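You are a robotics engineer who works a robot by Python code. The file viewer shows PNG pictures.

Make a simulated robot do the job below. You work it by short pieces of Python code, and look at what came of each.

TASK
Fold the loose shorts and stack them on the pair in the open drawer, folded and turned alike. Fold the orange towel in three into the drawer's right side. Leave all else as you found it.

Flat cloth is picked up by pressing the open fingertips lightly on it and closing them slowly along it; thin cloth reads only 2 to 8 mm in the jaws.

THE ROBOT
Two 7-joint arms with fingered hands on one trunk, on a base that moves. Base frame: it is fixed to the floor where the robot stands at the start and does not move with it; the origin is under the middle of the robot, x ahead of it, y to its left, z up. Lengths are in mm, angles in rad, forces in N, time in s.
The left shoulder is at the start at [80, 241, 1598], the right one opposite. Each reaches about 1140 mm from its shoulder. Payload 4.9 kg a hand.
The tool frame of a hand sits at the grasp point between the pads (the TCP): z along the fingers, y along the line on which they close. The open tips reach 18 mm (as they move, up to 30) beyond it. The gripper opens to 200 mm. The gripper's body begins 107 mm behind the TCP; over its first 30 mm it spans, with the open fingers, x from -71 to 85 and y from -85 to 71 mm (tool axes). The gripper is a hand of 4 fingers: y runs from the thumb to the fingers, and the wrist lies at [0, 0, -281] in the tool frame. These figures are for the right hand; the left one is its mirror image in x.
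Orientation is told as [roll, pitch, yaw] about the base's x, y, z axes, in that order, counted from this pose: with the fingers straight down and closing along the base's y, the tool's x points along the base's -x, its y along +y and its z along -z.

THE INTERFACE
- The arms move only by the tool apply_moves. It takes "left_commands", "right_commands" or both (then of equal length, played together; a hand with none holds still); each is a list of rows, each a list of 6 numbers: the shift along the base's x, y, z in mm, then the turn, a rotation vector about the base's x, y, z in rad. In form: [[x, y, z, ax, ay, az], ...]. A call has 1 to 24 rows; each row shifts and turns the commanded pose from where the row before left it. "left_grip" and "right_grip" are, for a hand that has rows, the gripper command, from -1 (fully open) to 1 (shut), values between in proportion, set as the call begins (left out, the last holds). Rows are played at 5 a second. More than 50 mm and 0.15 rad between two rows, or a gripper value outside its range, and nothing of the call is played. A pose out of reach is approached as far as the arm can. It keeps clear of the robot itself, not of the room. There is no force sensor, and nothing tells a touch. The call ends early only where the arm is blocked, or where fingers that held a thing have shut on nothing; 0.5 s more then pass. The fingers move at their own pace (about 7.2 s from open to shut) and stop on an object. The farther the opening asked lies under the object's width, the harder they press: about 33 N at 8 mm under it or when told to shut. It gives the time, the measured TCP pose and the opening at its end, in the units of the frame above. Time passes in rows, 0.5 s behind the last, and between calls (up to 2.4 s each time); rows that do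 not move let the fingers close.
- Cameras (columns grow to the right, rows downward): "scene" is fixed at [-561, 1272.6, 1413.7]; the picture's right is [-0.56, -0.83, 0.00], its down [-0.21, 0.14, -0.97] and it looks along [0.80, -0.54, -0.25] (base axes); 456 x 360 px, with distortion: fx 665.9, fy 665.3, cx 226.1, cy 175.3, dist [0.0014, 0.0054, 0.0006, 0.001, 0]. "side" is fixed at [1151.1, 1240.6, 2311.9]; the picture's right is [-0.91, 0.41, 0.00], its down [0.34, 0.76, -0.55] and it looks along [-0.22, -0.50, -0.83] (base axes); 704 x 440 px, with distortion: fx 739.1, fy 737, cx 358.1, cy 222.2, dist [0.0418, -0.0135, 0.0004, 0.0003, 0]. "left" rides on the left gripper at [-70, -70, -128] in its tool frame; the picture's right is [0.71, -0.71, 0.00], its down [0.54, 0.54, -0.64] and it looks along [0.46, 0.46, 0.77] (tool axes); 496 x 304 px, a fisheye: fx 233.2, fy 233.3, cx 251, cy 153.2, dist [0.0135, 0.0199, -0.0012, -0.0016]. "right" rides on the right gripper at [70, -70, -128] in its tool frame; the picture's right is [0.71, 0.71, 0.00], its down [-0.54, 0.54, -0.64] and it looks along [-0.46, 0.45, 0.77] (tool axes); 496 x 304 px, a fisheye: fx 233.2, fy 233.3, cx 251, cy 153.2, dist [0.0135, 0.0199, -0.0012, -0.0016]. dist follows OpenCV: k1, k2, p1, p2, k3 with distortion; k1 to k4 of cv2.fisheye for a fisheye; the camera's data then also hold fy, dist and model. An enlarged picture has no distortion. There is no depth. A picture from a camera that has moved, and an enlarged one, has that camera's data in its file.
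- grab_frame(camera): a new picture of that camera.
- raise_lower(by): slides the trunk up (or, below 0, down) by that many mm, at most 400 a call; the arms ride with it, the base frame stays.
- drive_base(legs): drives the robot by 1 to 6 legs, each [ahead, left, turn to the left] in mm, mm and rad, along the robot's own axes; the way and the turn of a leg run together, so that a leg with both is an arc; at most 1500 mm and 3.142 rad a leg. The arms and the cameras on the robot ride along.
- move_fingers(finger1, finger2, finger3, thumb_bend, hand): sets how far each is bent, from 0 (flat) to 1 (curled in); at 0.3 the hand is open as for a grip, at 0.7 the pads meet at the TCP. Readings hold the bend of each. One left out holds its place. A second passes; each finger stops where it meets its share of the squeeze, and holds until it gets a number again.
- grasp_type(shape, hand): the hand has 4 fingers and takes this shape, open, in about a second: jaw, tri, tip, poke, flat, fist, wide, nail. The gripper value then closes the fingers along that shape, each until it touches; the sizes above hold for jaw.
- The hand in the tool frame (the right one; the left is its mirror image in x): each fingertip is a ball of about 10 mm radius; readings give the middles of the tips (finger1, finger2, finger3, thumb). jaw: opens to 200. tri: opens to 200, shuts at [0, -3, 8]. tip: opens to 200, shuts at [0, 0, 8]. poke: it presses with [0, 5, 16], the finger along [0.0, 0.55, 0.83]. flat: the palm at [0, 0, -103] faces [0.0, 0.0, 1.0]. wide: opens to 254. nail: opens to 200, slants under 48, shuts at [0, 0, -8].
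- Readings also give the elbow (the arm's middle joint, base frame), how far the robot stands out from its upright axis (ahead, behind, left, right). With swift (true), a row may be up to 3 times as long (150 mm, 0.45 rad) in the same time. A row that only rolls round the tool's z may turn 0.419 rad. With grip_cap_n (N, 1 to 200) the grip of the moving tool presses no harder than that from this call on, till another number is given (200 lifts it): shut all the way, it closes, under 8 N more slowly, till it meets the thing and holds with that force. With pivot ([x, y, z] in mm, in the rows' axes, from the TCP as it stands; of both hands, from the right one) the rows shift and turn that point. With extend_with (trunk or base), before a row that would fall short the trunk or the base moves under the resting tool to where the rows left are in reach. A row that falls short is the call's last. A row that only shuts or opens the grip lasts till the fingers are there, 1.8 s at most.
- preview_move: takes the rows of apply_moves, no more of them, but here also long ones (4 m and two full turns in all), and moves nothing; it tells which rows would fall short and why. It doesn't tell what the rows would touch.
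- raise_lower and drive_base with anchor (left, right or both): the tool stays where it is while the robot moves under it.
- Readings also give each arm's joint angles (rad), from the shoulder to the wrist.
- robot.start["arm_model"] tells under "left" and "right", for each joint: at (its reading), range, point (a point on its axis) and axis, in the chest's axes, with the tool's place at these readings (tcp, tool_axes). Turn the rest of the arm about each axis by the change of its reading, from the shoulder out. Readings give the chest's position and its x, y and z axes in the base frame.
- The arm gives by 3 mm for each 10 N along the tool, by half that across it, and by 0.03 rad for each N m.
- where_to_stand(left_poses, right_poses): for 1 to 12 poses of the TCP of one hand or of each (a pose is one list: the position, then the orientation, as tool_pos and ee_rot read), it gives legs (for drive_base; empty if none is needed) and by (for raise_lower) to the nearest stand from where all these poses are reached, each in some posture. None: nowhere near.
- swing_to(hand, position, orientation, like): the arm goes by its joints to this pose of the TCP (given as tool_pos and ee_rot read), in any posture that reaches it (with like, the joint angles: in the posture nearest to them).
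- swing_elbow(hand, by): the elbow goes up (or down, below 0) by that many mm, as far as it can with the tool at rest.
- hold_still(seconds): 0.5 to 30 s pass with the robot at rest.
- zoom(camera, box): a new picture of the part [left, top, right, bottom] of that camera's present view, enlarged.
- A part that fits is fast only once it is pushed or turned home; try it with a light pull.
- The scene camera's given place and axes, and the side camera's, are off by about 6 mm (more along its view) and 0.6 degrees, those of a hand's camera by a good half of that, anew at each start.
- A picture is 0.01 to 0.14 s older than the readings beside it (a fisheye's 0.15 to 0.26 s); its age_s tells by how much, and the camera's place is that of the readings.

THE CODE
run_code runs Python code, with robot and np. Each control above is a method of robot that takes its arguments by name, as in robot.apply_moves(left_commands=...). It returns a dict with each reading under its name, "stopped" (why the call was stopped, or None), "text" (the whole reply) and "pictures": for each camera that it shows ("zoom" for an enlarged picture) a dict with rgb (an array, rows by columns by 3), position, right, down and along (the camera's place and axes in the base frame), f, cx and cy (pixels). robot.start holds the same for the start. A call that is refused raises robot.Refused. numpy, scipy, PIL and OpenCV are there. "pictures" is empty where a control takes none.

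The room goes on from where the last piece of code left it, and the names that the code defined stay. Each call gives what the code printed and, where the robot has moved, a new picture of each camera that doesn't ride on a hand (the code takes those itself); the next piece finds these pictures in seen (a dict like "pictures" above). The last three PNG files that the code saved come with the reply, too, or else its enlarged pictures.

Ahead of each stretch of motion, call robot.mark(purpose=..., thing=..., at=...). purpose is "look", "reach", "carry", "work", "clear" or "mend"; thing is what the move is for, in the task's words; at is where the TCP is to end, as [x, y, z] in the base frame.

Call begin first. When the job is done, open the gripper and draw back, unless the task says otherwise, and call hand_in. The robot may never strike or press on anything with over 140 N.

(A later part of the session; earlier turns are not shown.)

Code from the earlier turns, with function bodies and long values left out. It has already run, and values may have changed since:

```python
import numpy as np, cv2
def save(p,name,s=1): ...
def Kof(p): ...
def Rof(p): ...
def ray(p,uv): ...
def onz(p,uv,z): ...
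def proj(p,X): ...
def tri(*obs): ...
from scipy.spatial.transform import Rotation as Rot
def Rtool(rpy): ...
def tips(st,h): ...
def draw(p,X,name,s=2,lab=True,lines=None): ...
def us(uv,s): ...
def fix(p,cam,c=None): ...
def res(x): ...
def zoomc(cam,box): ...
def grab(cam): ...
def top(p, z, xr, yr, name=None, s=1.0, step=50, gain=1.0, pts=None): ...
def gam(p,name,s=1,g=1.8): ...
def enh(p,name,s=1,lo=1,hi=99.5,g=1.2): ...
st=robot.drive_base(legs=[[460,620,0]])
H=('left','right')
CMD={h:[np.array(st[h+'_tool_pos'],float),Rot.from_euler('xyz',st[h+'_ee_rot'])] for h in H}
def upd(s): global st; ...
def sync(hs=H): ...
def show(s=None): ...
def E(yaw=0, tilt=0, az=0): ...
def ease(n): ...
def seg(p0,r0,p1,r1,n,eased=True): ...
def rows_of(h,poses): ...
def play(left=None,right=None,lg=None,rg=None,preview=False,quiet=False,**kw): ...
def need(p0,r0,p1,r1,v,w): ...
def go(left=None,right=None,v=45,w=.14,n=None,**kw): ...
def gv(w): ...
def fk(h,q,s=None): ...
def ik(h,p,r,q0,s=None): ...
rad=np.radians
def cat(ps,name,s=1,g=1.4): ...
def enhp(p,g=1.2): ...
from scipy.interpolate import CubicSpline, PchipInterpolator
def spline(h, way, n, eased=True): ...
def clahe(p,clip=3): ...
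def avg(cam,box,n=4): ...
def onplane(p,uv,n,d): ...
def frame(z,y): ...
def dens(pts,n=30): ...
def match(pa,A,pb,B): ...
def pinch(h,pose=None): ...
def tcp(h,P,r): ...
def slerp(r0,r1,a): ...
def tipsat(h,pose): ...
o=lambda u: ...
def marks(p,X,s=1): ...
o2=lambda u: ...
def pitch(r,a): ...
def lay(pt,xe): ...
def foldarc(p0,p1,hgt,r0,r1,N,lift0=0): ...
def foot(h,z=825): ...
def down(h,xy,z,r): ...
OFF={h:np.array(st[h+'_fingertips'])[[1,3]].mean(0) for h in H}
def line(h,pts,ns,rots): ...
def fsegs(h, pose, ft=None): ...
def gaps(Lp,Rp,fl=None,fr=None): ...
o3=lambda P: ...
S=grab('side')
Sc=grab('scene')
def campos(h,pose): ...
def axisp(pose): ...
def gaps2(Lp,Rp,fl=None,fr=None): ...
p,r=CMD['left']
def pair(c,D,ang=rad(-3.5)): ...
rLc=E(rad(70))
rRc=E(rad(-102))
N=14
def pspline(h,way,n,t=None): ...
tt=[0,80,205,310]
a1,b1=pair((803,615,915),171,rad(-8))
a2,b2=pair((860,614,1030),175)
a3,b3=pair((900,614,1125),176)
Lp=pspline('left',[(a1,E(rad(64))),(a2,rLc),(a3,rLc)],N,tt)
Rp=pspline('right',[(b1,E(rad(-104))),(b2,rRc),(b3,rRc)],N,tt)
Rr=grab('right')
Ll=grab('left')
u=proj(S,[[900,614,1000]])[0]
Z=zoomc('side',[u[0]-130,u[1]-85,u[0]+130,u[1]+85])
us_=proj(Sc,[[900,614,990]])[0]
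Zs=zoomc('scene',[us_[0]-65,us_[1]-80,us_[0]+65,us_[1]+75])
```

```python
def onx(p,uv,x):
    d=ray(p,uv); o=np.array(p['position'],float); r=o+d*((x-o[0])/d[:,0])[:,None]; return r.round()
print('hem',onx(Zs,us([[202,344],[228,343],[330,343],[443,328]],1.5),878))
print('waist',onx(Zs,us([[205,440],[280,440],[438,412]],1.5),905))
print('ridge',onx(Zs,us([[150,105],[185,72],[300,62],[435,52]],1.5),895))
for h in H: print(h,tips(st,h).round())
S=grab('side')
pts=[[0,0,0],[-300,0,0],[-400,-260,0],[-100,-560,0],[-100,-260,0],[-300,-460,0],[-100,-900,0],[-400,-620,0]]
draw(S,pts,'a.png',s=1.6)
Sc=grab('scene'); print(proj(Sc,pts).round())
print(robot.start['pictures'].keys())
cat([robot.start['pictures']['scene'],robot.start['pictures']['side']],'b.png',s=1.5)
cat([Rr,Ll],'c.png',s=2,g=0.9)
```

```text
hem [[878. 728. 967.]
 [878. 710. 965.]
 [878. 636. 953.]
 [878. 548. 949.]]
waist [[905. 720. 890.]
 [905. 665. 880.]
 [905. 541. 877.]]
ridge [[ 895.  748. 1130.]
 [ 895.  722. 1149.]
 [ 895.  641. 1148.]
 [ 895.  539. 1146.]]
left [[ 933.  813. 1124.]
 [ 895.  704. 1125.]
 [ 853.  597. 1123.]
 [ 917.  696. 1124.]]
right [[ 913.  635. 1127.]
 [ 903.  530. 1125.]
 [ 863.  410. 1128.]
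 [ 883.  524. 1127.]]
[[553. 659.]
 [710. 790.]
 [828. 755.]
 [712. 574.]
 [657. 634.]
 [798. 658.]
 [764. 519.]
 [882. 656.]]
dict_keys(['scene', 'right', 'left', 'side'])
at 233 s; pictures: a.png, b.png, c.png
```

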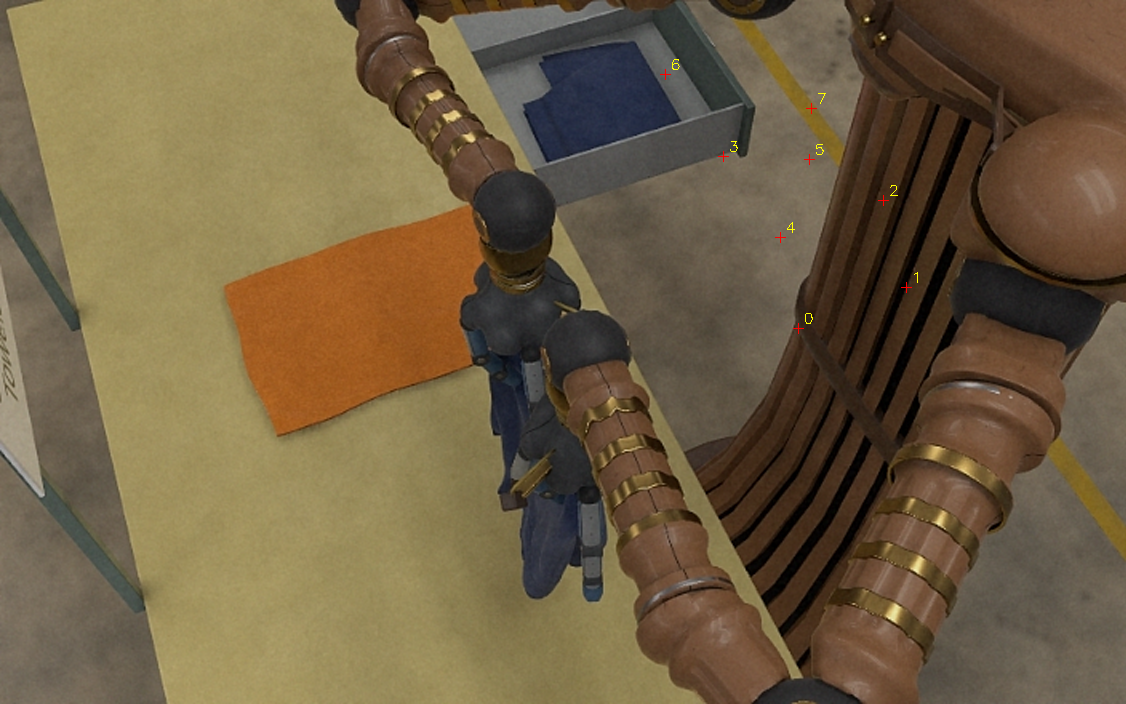

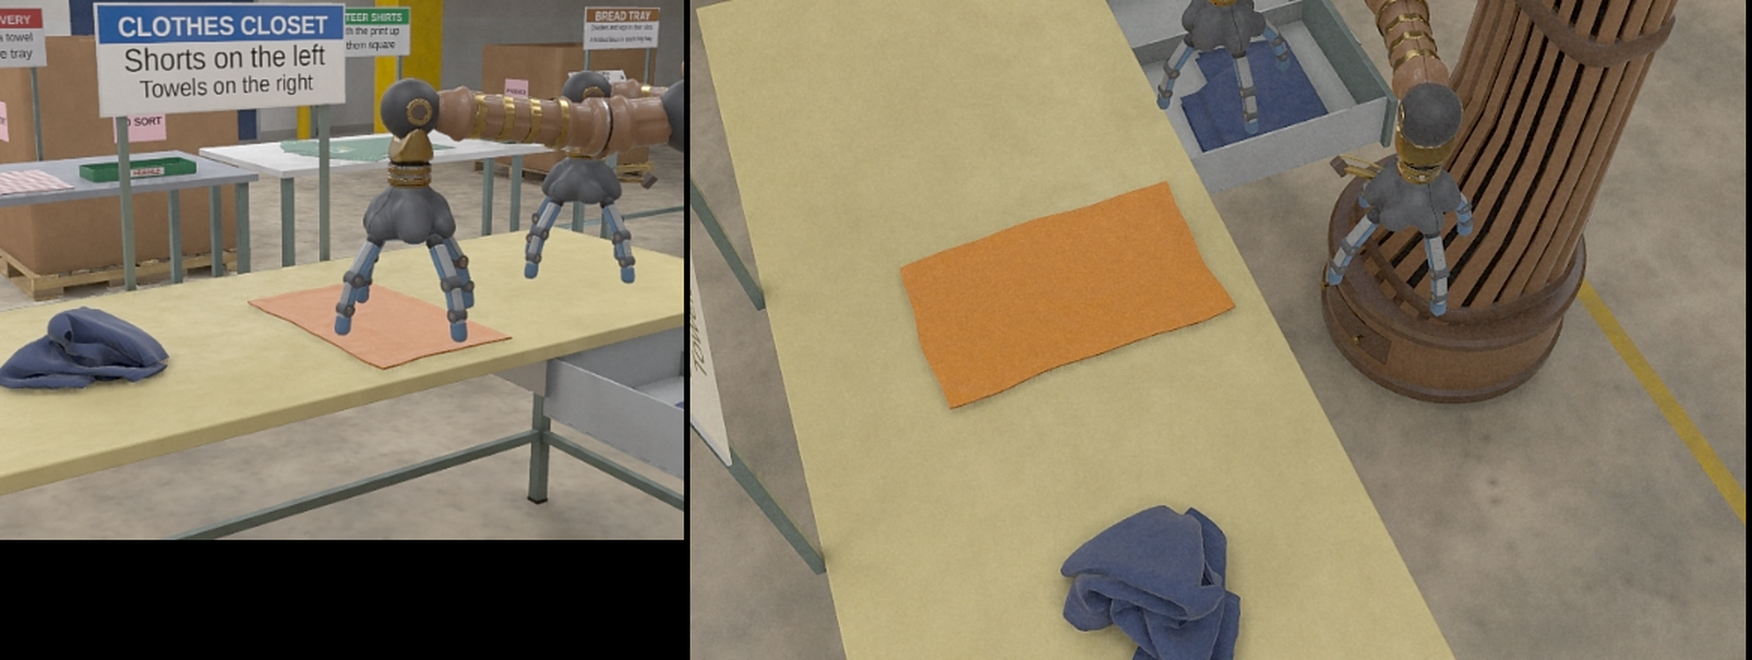

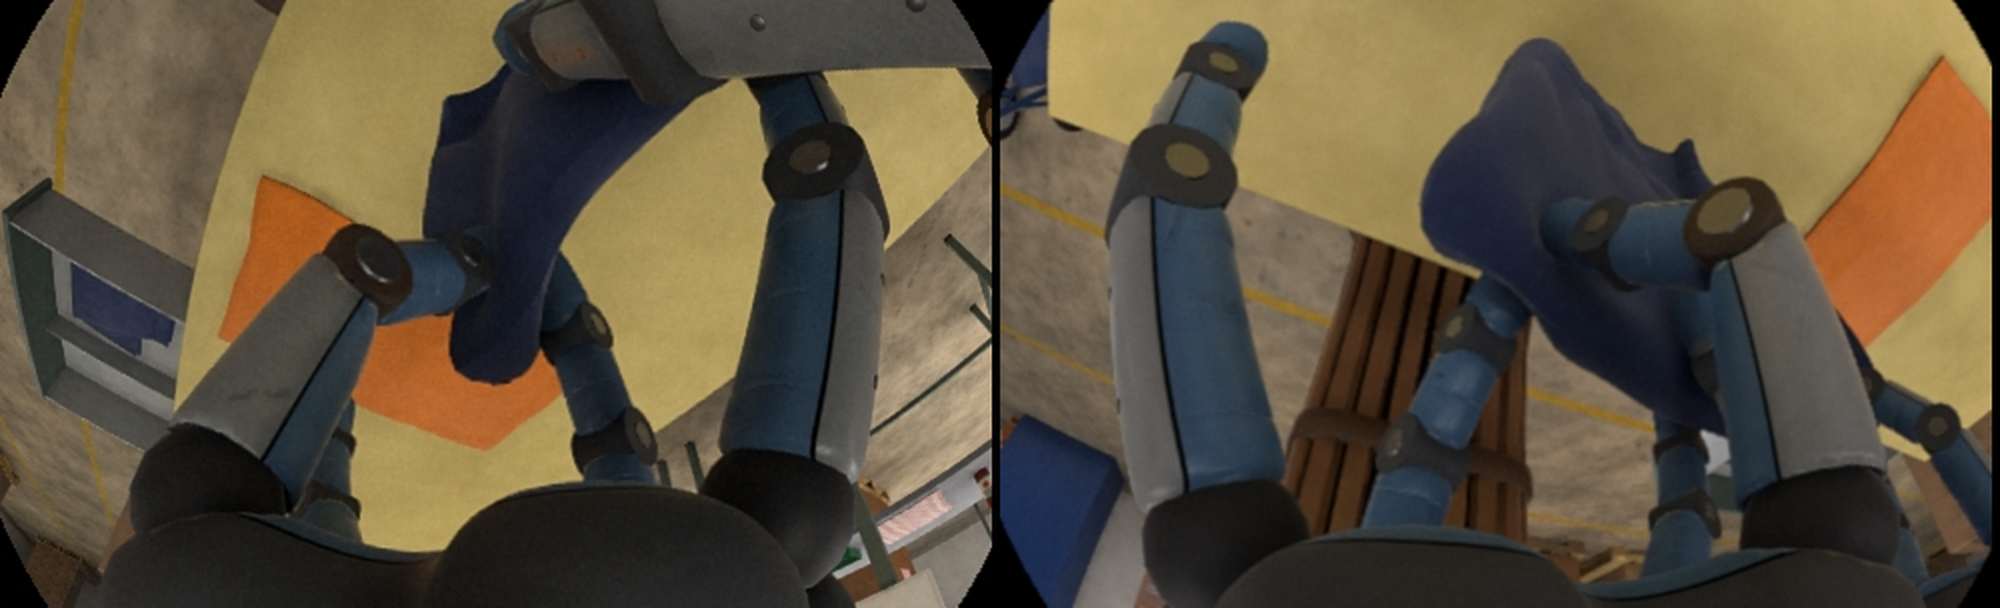

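```python
bx,by_=456.8,614.4
for X in (-60,-20,20):
    off=np.array([bx-X,by_+268,0])
    way=[(590,1000),(575,925),(450,790),(310,705)]
    Lw=[(pair(np.array([x,-262,z])+off,174)[0],rLc) for x,z in way]; Rw=[(pair(np.array([x,-262,z])+off,174)[1],rRc) for x,z in way]
    Lp=pspline('left',Lw,24); Rp=pspline('right',Rw,24)
    print(X); play(left=Lp,right=Rp,preview=True)
print(st['text'])
```

```text
-60
every row is in reach
left fingertips at the last pose, as now bent (base frame): [[859.0, 821.0, 703.0], [823.0, 711.0, 705.0], [781.0, 604.0, 703.0], [844.0, 703.0, 704.0]]
right fingertips at the last pose, as now bent (base frame): [[840.0, 643.0, 708.0], [830.0, 537.0, 705.0], [791.0, 417.0, 709.0], [810.0, 531.0, 707.0]]
-20
every row is in reach
left fingertips at the last pose, as now bent (base frame): [[819.0, 821.0, 703.0], [783.0, 711.0, 705.0], [741.0, 603.0, 703.0], [804.0, 703.0, 704.0]]
right fingertips at the last pose, as now bent (base frame): [[800.0, 643.0, 708.0], [790.0, 537.0, 705.0], [751.0, 417.0, 709.0], [769.0, 531.0, 707.0]]
20
every row is in reach
left fingertips at the last pose, as now bent (base frame): [[779.0, 821.0, 703.0], [742.0, 711.0, 705.0], [700.0, 603.0, 703.0], [764.0, 703.0, 704.0]]
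right fingertips at the last pose, as now bent (base frame): [[760.0, 643.0, 708.0], [750.0, 537.0, 705.0], [711.0, 417.0, 709.0], [729.0, 531.0, 707.0]]
clock: 231.1
left_tool_pos: [892.4, 704.7, 1129.6]
left_ee_rot: [0.004, 0.0, 1.216]
left_width: 18.9
left_shape: tip
left_bend: [0.26, 0.74, 0.27, 0.62]
left_fingertips: [[-115.6, 0.0, 5.5], [-0.2, -2.8, 4.1], [114.9, -0.2, 6.2], [0.0, -26.1, 5.6]]
left_joint angles: [0.714, 1.539, -1.803, 2.405, 1.375, -1.44, -1.787]
left_elbow: [903.0, 1114.0, 1475.0]
right_tool_pos: [888.2, 522.4, 1133.8]
right_ee_rot: [0.0, -0.002, -1.785]
right_width: 0.0
right_shape: tip
right_bend: [0.26, 0.68, 0.26, 0.7]
right_fingertips: [[115.3, -0.2, 6.2], [10.5, 13.0, 9.1], [-114.7, -0.6, 5.8], [0.3, -5.4, 6.6]]
right_joint angles: [0.74, 1.314, -1.688, 2.414, 1.309, -1.688, 1.887]
right_elbow: [885.0, 110.0, 1379.0]
left joints allow a turn about the tool's z of: [1.222, -4.887]
right joints allow a turn about the tool's z of: [1.222, -4.887]
trunk travel left (down, up): [-515.0, 325.0]
robot x, y, heading: [456.8, 614.4, 0.001]
stands out: [550.0, 300.0, 580.0, 580.0]
chest position: [465.3, 611.5, 1497.7]
chest axes: [[1.0, -0.0005, -0.0043], [0.0005, 1.0, 0.0001], [0.0043, -0.0001, 1.0]]
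at 233 s; pictures: scene, side
```

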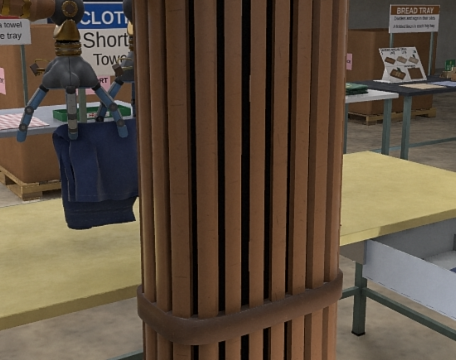

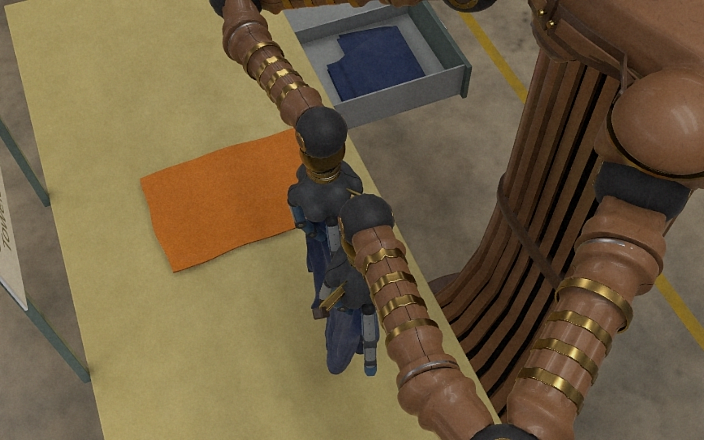

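```python
def drive(legs,**kw):
    b0=np.array(st['robot x, y, heading'],float)
    s=upd(robot.drive_base(legs=legs,**kw)); b1=np.array(s['robot x, y, heading'],float)
    dR=Rot.from_euler('z',b1[2]-b0[2]); an=kw.get('anchor')
    for h in H:
        if an in (h,'both'): continue
        p,r=CMD[h]; CMD[h]=[dR.apply(p-np.r_[b0[:2],0])+np.r_[b1[:2],0],dR*r]
    show()
    if s['stopped']: print(s['text'])
    return s
robot.mark(purpose='carry',thing='the folded shorts',at=[405,-355,1134])
s=drive([[-460,-440,0],[-25,-438,0]])
print(st['left_fingertips'],st['right_fingertips'])
Rr=grab('right'); Ll=grab('left')
cat([Rr,Ll],'a.png',s=2,g=1.3)
top(Rr,678,(180,680),(-830,0),'b.png',s=1.3,gain=1.4); top(Ll,678,(180,680),(-830,0),'c.png',s=1.3,gain=1.4)
```

```text
t 239.1 stopped None base [-34.9, -249.9, -0.021] trunk [-516.0, 324.0]
  left [400.2, -165.9, 1129.3] [0.003, 0.002, 1.199] w 18.9 cmd [ 402.4 -166.5 1129.8] elb [418.0, 242.0, 1475.0] q [0.714, 1.539, -1.803, 2.405, 1.377, -1.44, -1.787]
  right [392.4, -348.3, 1134.2] [0.0, -0.003, -1.803] w 0.0 cmd [ 397.1 -350.4 1133.8] elb [382.0, -763.0, 1380.0] q [0.742, 1.314, -1.688, 2.416, 1.311, -1.688, 1.887]
[[-115.6, 0.0, 5.5], [-0.2, -2.8, 4.1], [114.9, -0.2, 6.2], [-0.7, -24.5, 5.3]] [[115.3, -0.2, 6.2], [10.5, 13.0, 9.1], [-114.7, -0.6, 5.8], [0.3, -5.4, 6.6]]
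at 239 s; pictures: scene, side, a.png, b.png, c.png
```

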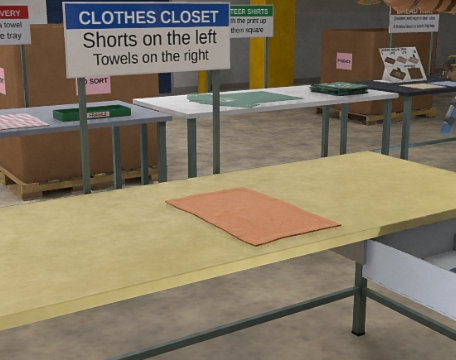

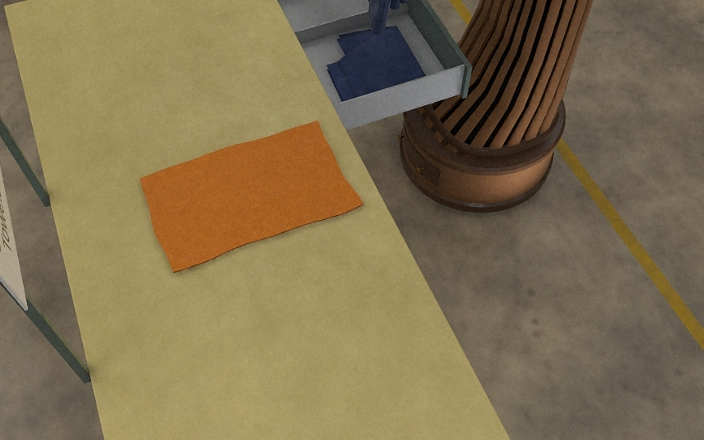

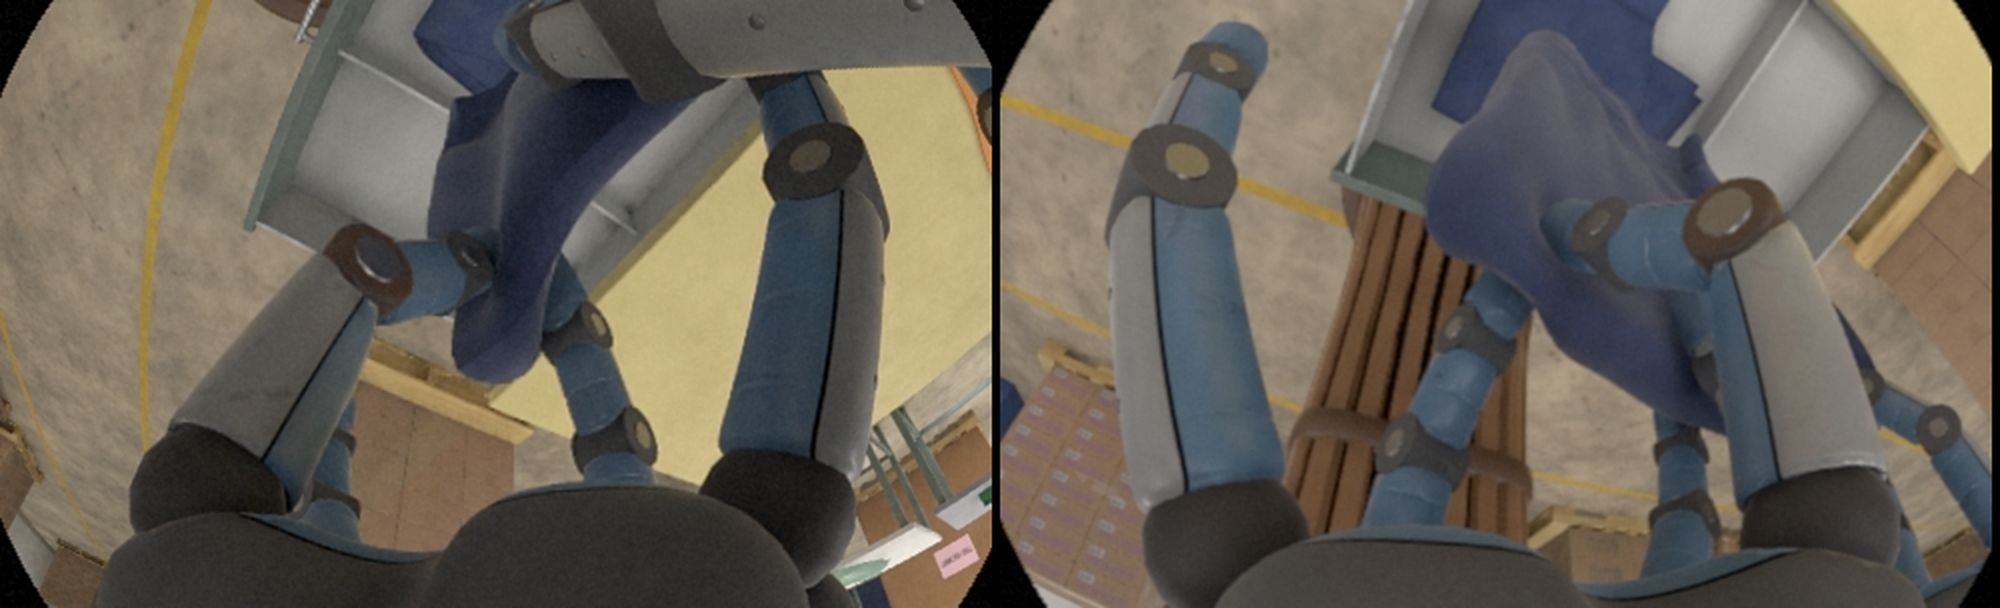

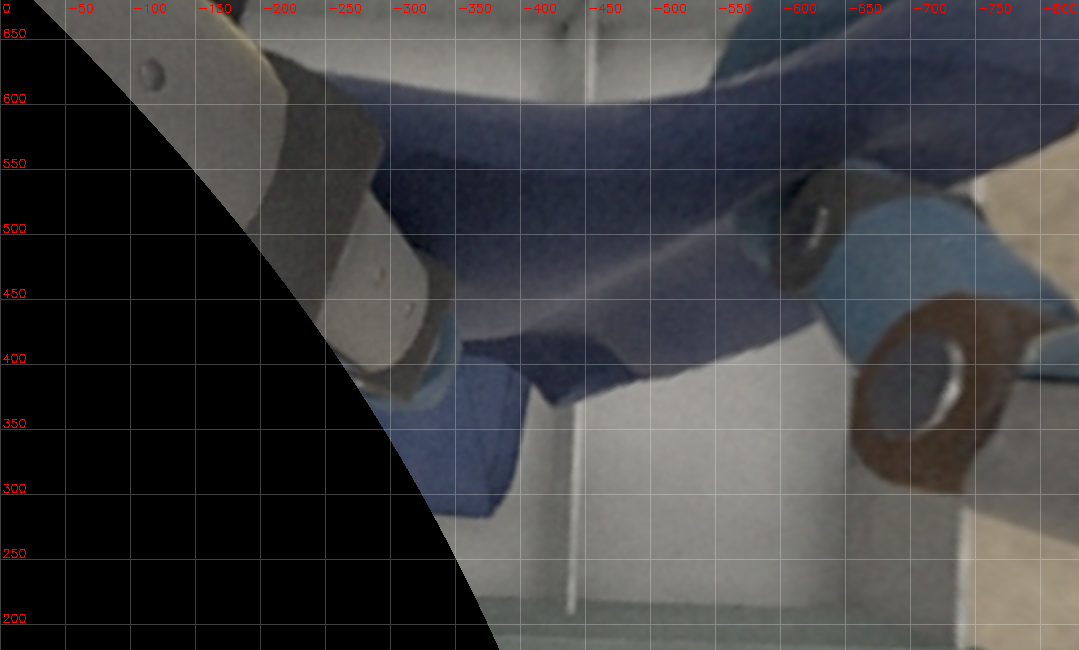

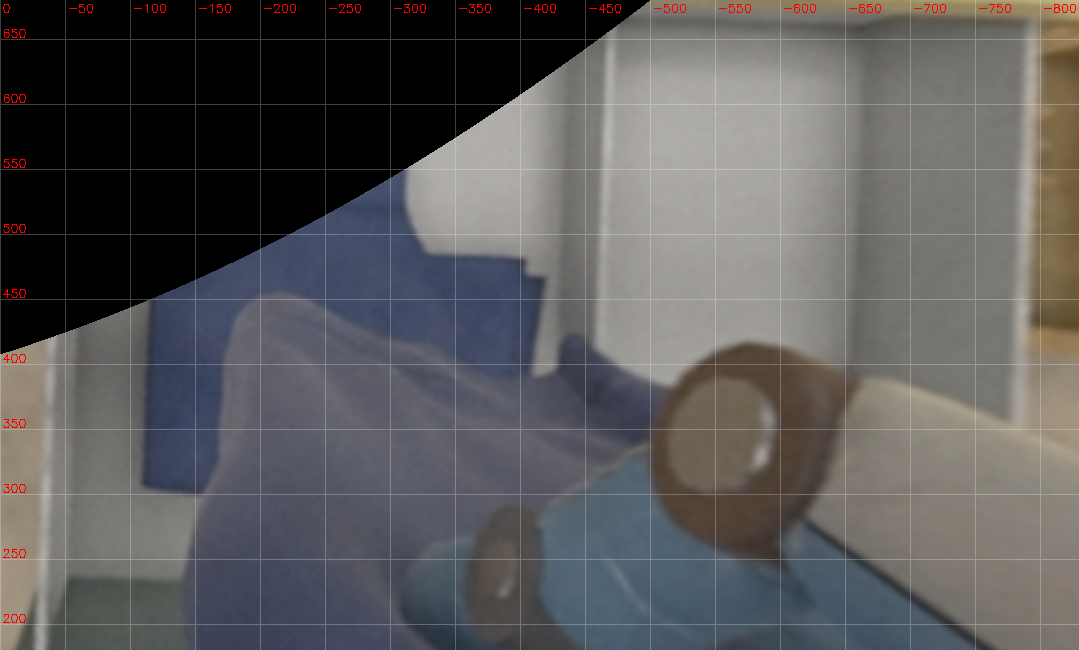

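```python
print('waist bottom left',tri((Z,us([522,610],1.5)),(Zs,us([207,441],1.5))))
print('waist bottom right',tri((Z,us([420,358],1.5)),(Zs,us([438,412],1.5))))
print('hem left a',tri((Z,us([605,535],1.5)),(Zs,us([203,344],1.5))))
print('hem left b',tri((Z,us([675,510],1.5)),(Zs,us([228,343],1.5))))
print(Ll['position'],Rr['position'])
for h in H: OFF[h]=np.array(st[h+'_fingertips'])[[1,3]].mean(0)
sync(); print(pinch('left'),pinch('right'))
print('L cam tip',onz(Ll,us([1545-1000,30],2),882), onz(Ll,us([1690-1000,135],2),882),onz(Ll,us([1690-1000,135],2),950))
print('R cam',onz(Rr,us([452,100],2),950),onz(Rr,us([452,100],2),882))
S=grab('side'); Zd=zoomc('side',[300,0,480,112]); enh(Zd,'a.png',s=1.5)
top(Zd,678,(180,680),(-560,0),'b.png',s=1.6,gain=1.5)
Zl=zoomc('left',[170,0,400,140]); top([Zl],678,(200,620),(-500,0),'c.png',s=2,gain=1.5,step=25)
MOD=dict(side=Zd,left=Ll,right=Rr)
```

```text
waist bottom left (array([945.3, 702.5, 874.9]), [0.8, 0.8])
waist bottom right (array([934.6, 531.7, 864.5]), [5.5, 5.5])
hem left a (array([903.7, 716. , 959.9]), [1.7, 1.7])
hem left b (array([866.2, 716.9, 967.9]), [2.5, 2.5])
[ 491.1 -127.8 1257.5] [ 340.9 -263.6 1261.5]
[ 413.06422248 -170.44333905 1124.55818069] [ 397.33525137 -343.94233462 1126.33383535]
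L cam tip [ 465.07847379 -173.67203522  882.        ] [ 443.79018493 -325.15636078  882.        ] [ 452.35760817 -289.41672687  950.        ]
R cam [ 354.311986   -351.53556604  950.        ] [ 357.23980317 -370.73177307  882.        ]
at 241 s; pictures: a.png, b.png, c.png
```

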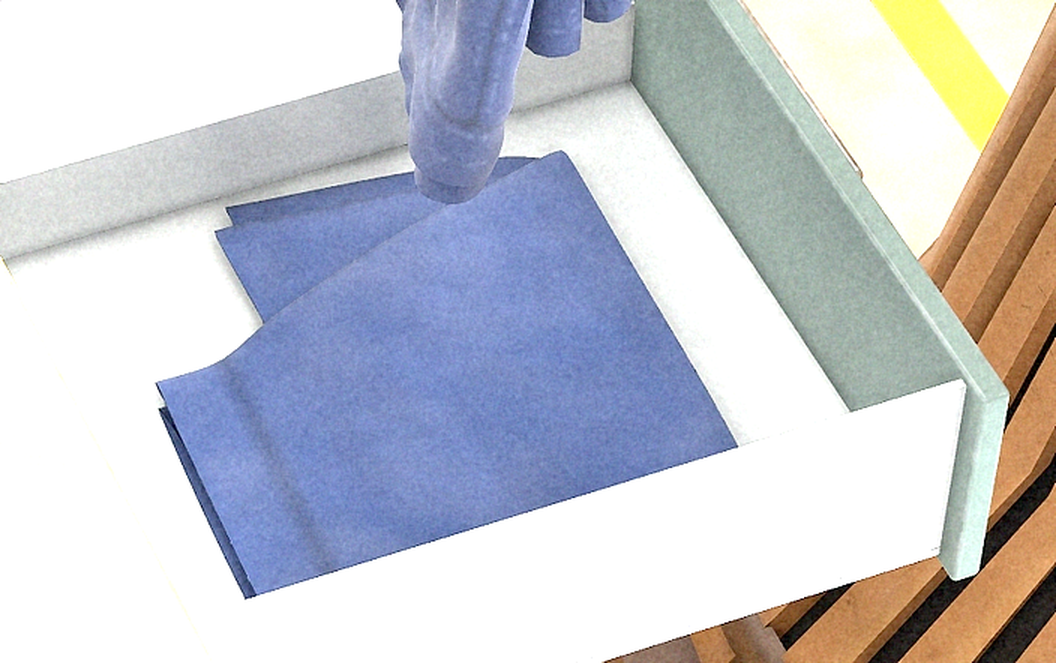

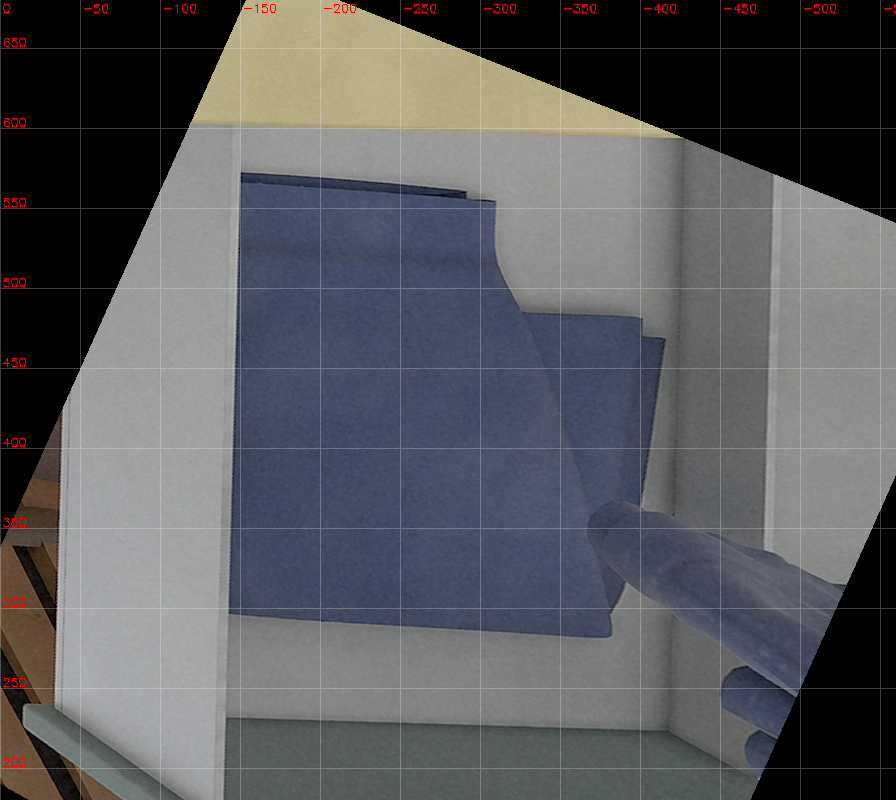

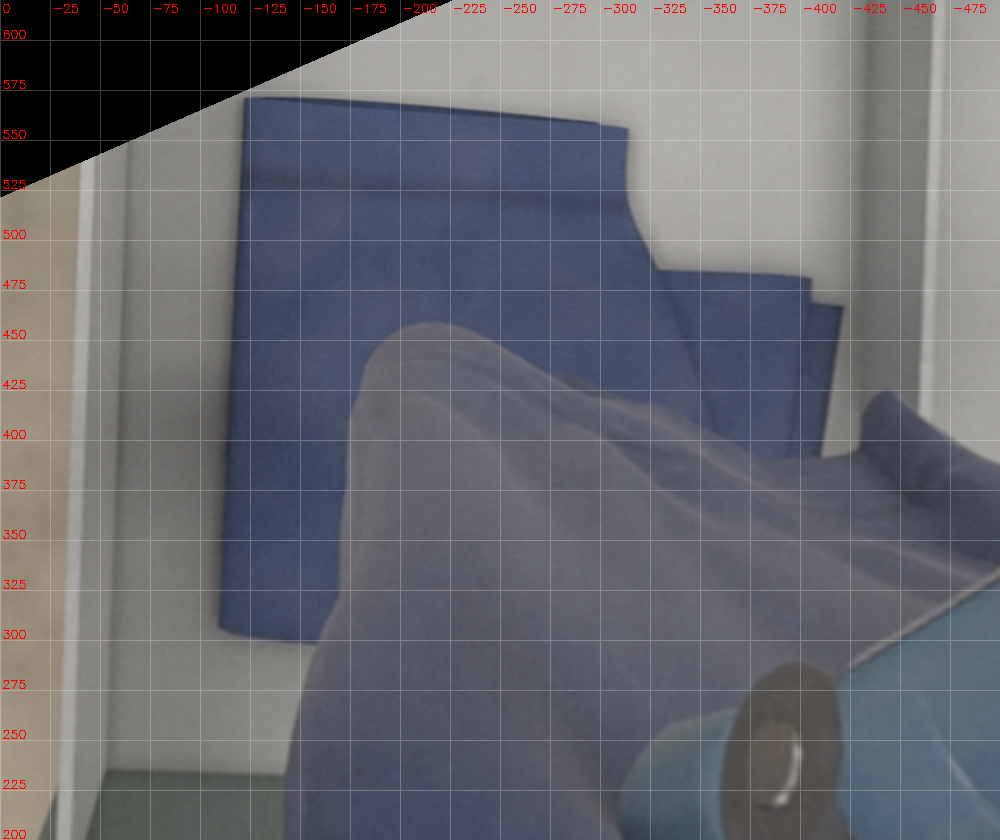

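```python
def cy(x): return -238-(x-320)*0.035
ang=rad(-4)
way=[(520,1105),(578,1035),(596,945),(535,848),(475,826),(452,813)]
Lw=[(pair((x,cy(x),z),173,ang)[0],rLc) for x,z in way]; Rw=[(pair((x,cy(x),z),173,ang)[1],rRc) for x,z in way]
tt=np.cumsum([0,3.2,2.6,3.2,5,3,1.3])
Lp=pspline('left',Lw,20,tt); Rp=pspline('right',Rw,20,tt)
print([((pinch('left',l)+pinch('right',r))/2).round() for l,r in zip(Lp,Rp)])
print(min(g[0] for g in gaps2(Lp,Rp)), tipsat('left',Lp[-1]).round(), tipsat('right',Rp[-1]).round())
print(max(np.abs(np.linalg.norm(np.array(rows_of('left',Lp))[:,:3],axis=1))))
play(left=Lp,right=Rp,preview=True)
```

```text
[array([ 426., -254., 1125.]), array([ 463., -249., 1120.]), array([ 497., -246., 1113.]), array([ 525., -245., 1103.]), array([ 551., -246., 1081.]), array([ 571., -247., 1050.]), array([ 582., -247., 1022.]), array([ 590., -247.,  994.]), array([ 595., -248.,  966.]), array([ 596., -248.,  942.]), array([ 591., -247.,  919.]), array([ 581., -247.,  897.]), array([ 567., -247.,  878.]), array([ 551., -246.,  861.]), array([ 536., -246.,  848.]), array([ 518., -245.,  840.]), array([ 498., -244.,  834.]), array([ 478., -244.,  827.]), array([ 460., -243.,  818.]), array([ 452., -243.,  813.])]
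46 [[ 485.  -43.  812.]
 [ 448. -153.  814.]
 [ 406. -260.  812.]
 [ 468. -160.  812.]] [[ 465. -221.  815.]
 [ 456. -326.  812.]
 [ 417. -445.  815.]
 [ 436. -332.  814.]]
37.54686471757335
every row is in reach
left fingertips at the last pose, as now bent (base frame): [[484.0, -44.0, 812.0], [447.0, -154.0, 814.0], [405.0, -261.0, 811.0], [468.0, -161.0, 813.0]]
right fingertips at the last pose, as now bent (base frame): [[465.0, -221.0, 815.0], [455.0, -328.0, 812.0], [417.0, -446.0, 815.0], [435.0, -333.0, 814.0]]
at 241 s; pictures: scene, side
```

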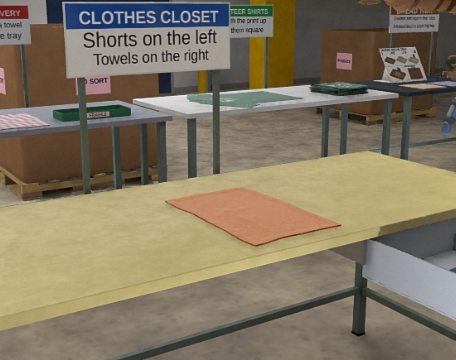

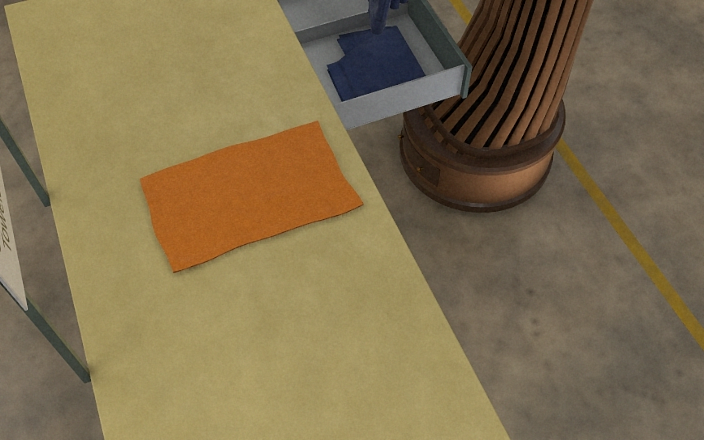

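```python
robot.mark(purpose='carry',thing='the folded shorts, onto the pair in the drawer',at=[320,-330,714])
s=play(left=Lp,right=Rp)
print(st['left_fingertips'],st['right_fingertips'])
Rr=grab('right'); Ll=grab('left')
cat([enhp(Rr),enhp(Ll)],'a.png',s=2,g=1.0)
Zd=zoomc('side',[290,0,470,112]); enh(Zd,'b.png',s=1.5)
Zl=zoomc('left',[150,0,420,165]); top([Zl],684,(300,700),(-480,0),'c.png',s=2,gain=1.5,step=25)
```

```text
t 245.1 stopped None base [-34.8, -250.1, -0.021] trunk [-516.0, 324.0]
  left [444.4, -154.4, 818.2] [0.0, 0.0, 1.224] w 18.9 cmd [ 445.1 -152.1  817.7] elb [379.0, 210.0, 1291.0] q [0.696, 1.145, -2.227, 1.881, 0.904, -1.155, -1.993]
  right [440.6, -334.3, 820.4] [-0.003, 0.005, -1.784] w 0.0 cmd [ 441.1 -333.4  820.9] elb [331.0, -715.0, 1236.0] q [0.726, 0.991, -2.11, 1.859, 0.836, -1.306, 1.593]
[[-115.6, 0.0, 5.5], [-0.2, -2.8, 4.1], [114.9, -0.2, 6.2], [-0.7, -24.5, 5.3]] [[115.3, -0.2, 6.2], [9.9, 13.3, 9.4], [-114.7, -0.6, 5.8], [0.3, -5.4, 6.6]]
at 245 s; pictures: scene, side, a.png, b.png, c.png
```

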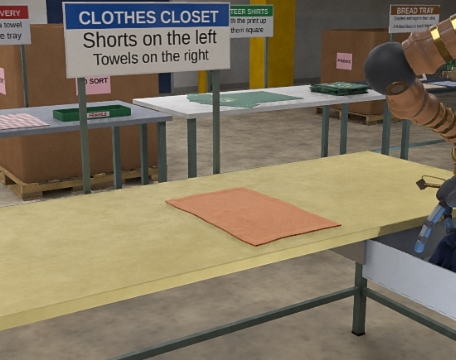

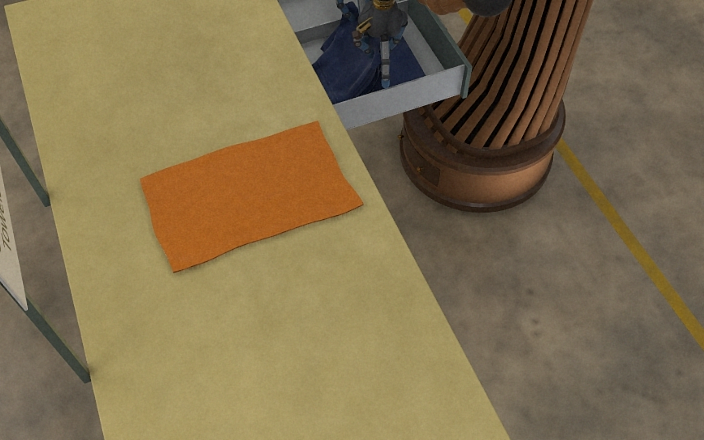

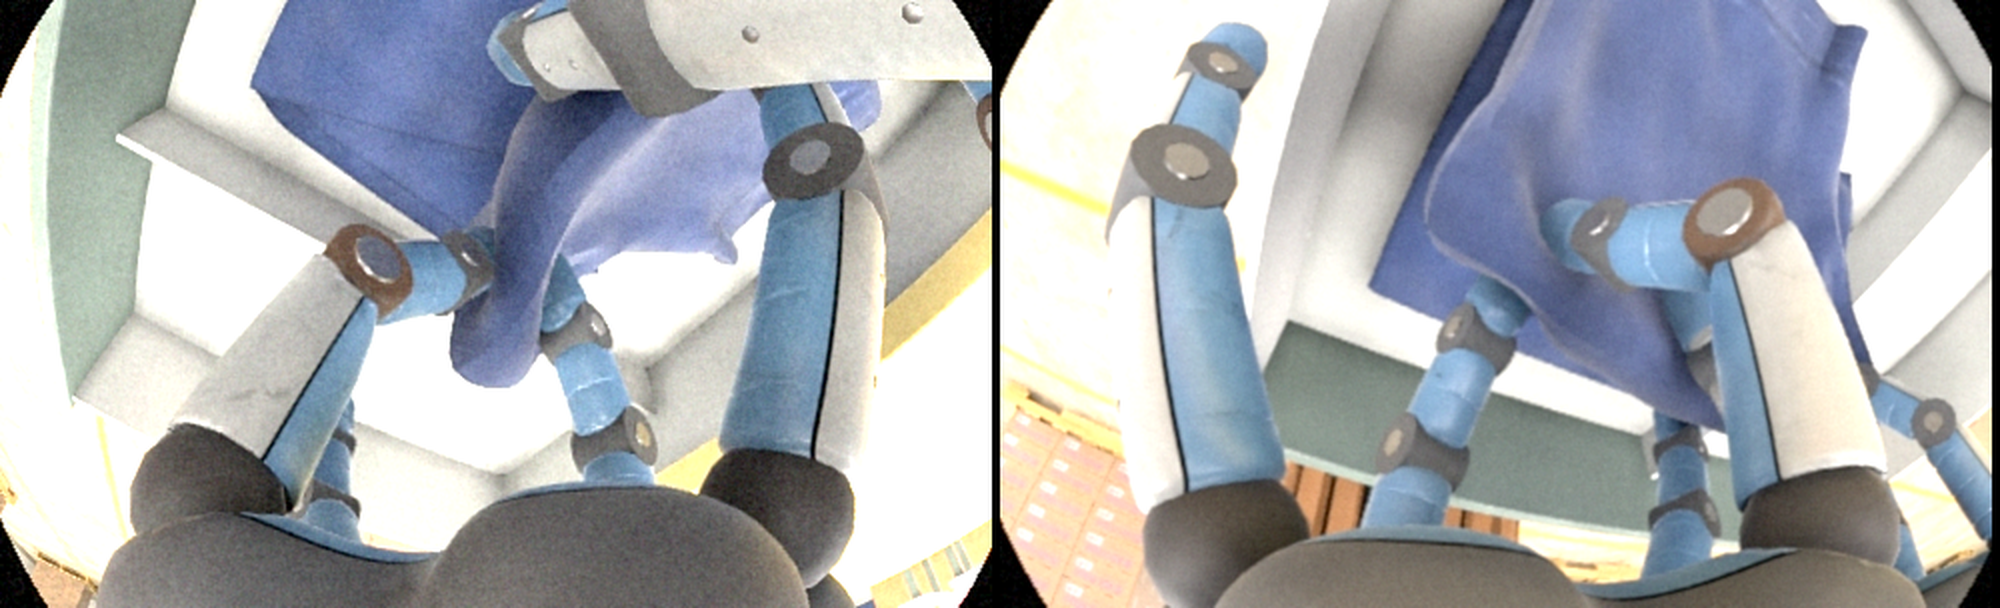

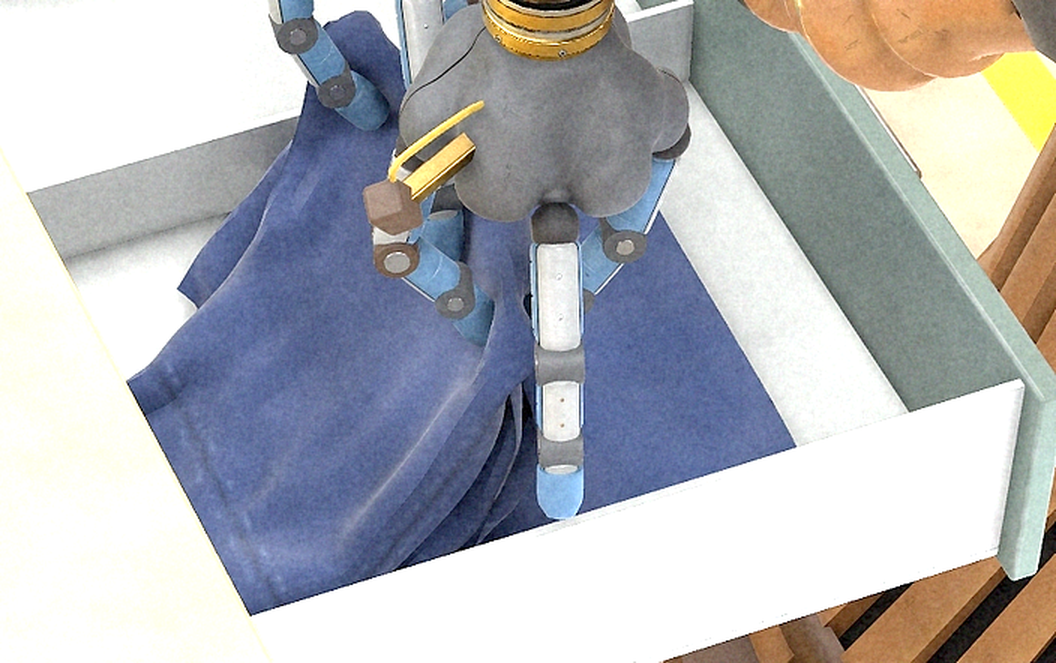

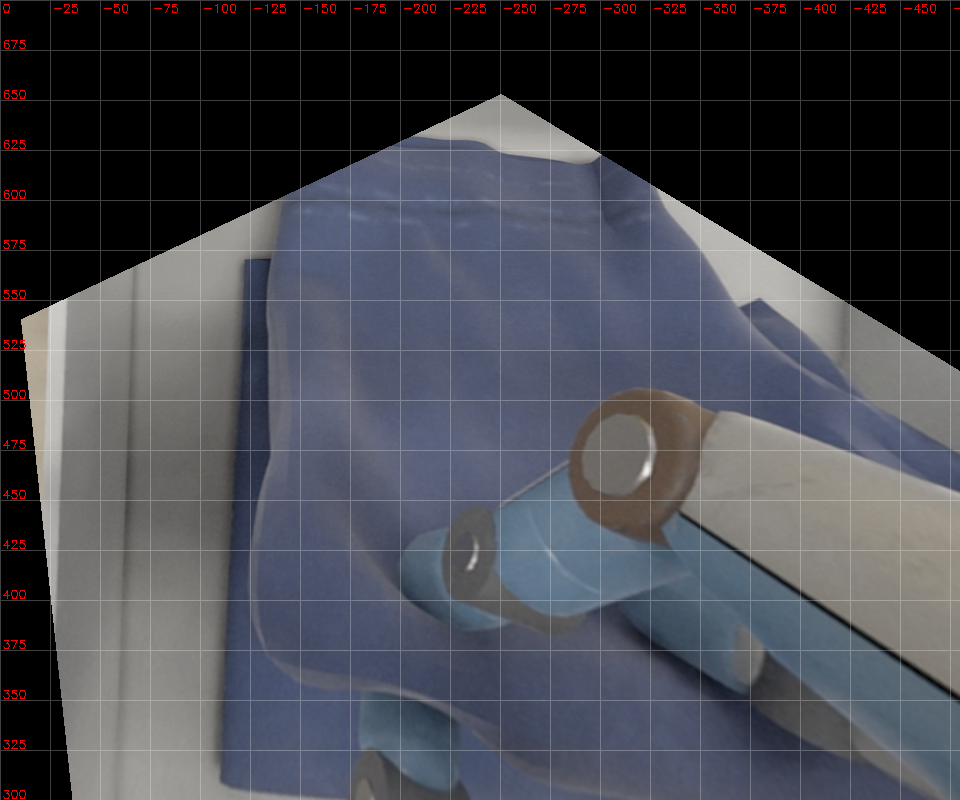

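```python
def intool(h,X): return (np.array(X)-np.array(st[h+'_tool_pos']))@Rtool(st[h+'_ee_rot'])
def onto(h,p,uv,axis,val):
    R=Rtool(st[h+'_ee_rot']); n=R[:,axis]; d=n@np.array(st[h+'_tool_pos'])+val
    return intool(h,onplane(p,uv,n,d)).round()
print('thumb knuckles',onto('left',Ll,us([[727,210],[597,222]],2),0,-12))
print('finger2 knuckles',onto('left',Ll,us([[398,447],[455,328]],2),0,-12))
print('finger1 knuckles',onto('left',Ll,us([[185,160],[222,62]],2),1,-12))
print(st['left_bend'])
top([Ll],782,(200,640),(-300,20),'a.png',s=2,gain=1.3,step=25)
top([Rr],727,(180,700),(-700,-250),'b.png',s=1.8,gain=1.3,step=25)
```

```text
thumb knuckles [[-12. -73. -55.]
 [-12. -46. -28.]]
finger2 knuckles [[-12.  28. -59.]
 [-12.   7. -26.]]
finger1 knuckles [[ -93.  -12.  -58.]
 [-109.  -12.  -20.]]
[0.26, 0.74, 0.27, 0.62]
at 245 s; pictures: a.png, b.png
```

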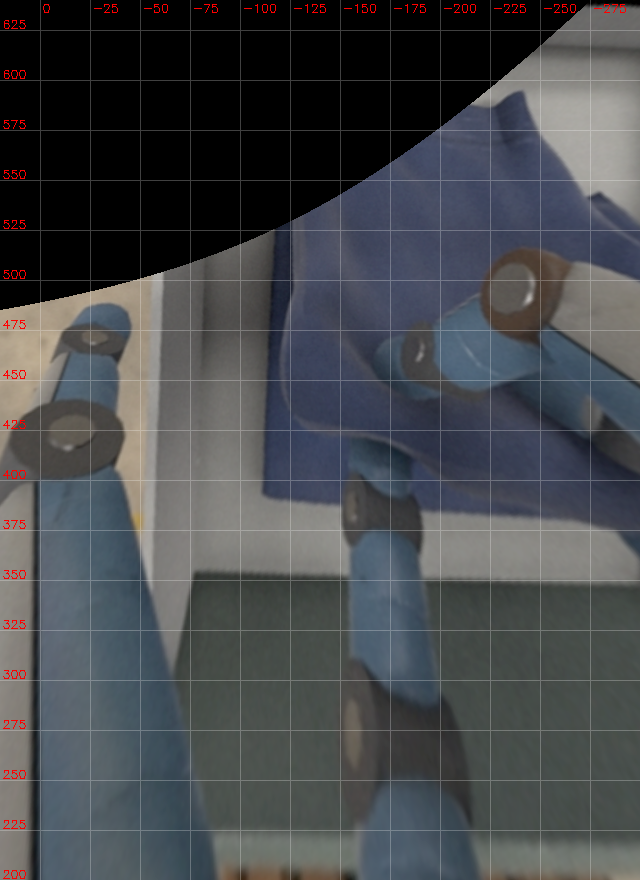

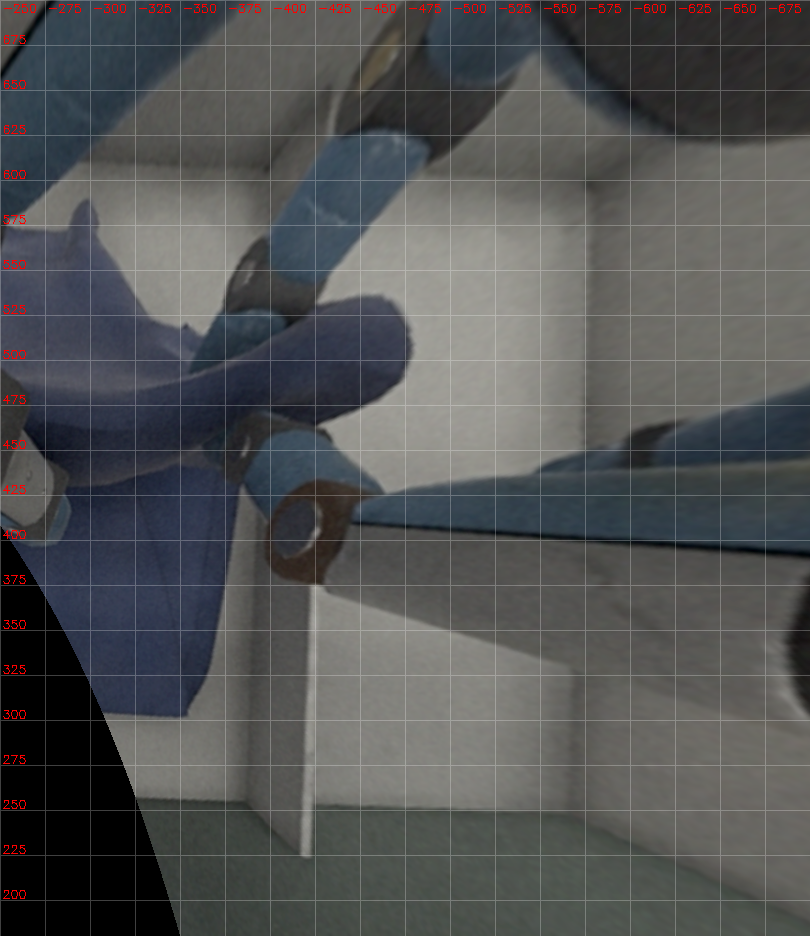

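```python
s=upd(robot.move_fingers(hand='left',finger1=0.5)); print(s['stopped'],st['left_fingertips'],st['left_bend'])
d=np.array(st['left_fingertips']); print(np.linalg.norm(d[1]-d[3]))
if np.linalg.norm(d[1]-d[3])<26:
    s=upd(robot.move_fingers(hand='right',finger3=0.05)); print(s['stopped'],st['right_fingertips'],st['right_bend'])
Rr=grab('right'); Ll=grab('left')
cat([enhp(Rr),enhp(Ll)],'a.png',s=2,g=1.0)
```

```text
None [[-75.5, -0.1, 14.3], [-0.2, -2.8, 4.1], [114.9, -0.2, 6.2], [-0.7, -24.5, 5.3]] [0.43, 0.74, 0.27, 0.62]
21.738905216224666
None [[115.3, -0.2, 6.2], [9.9, 13.3, 9.4], [-137.5, -0.5, -9.5], [0.3, -5.4, 6.6]] [0.26, 0.68, 0.11, 0.7]
at 248 s; pictures: scene, side, a.png
```

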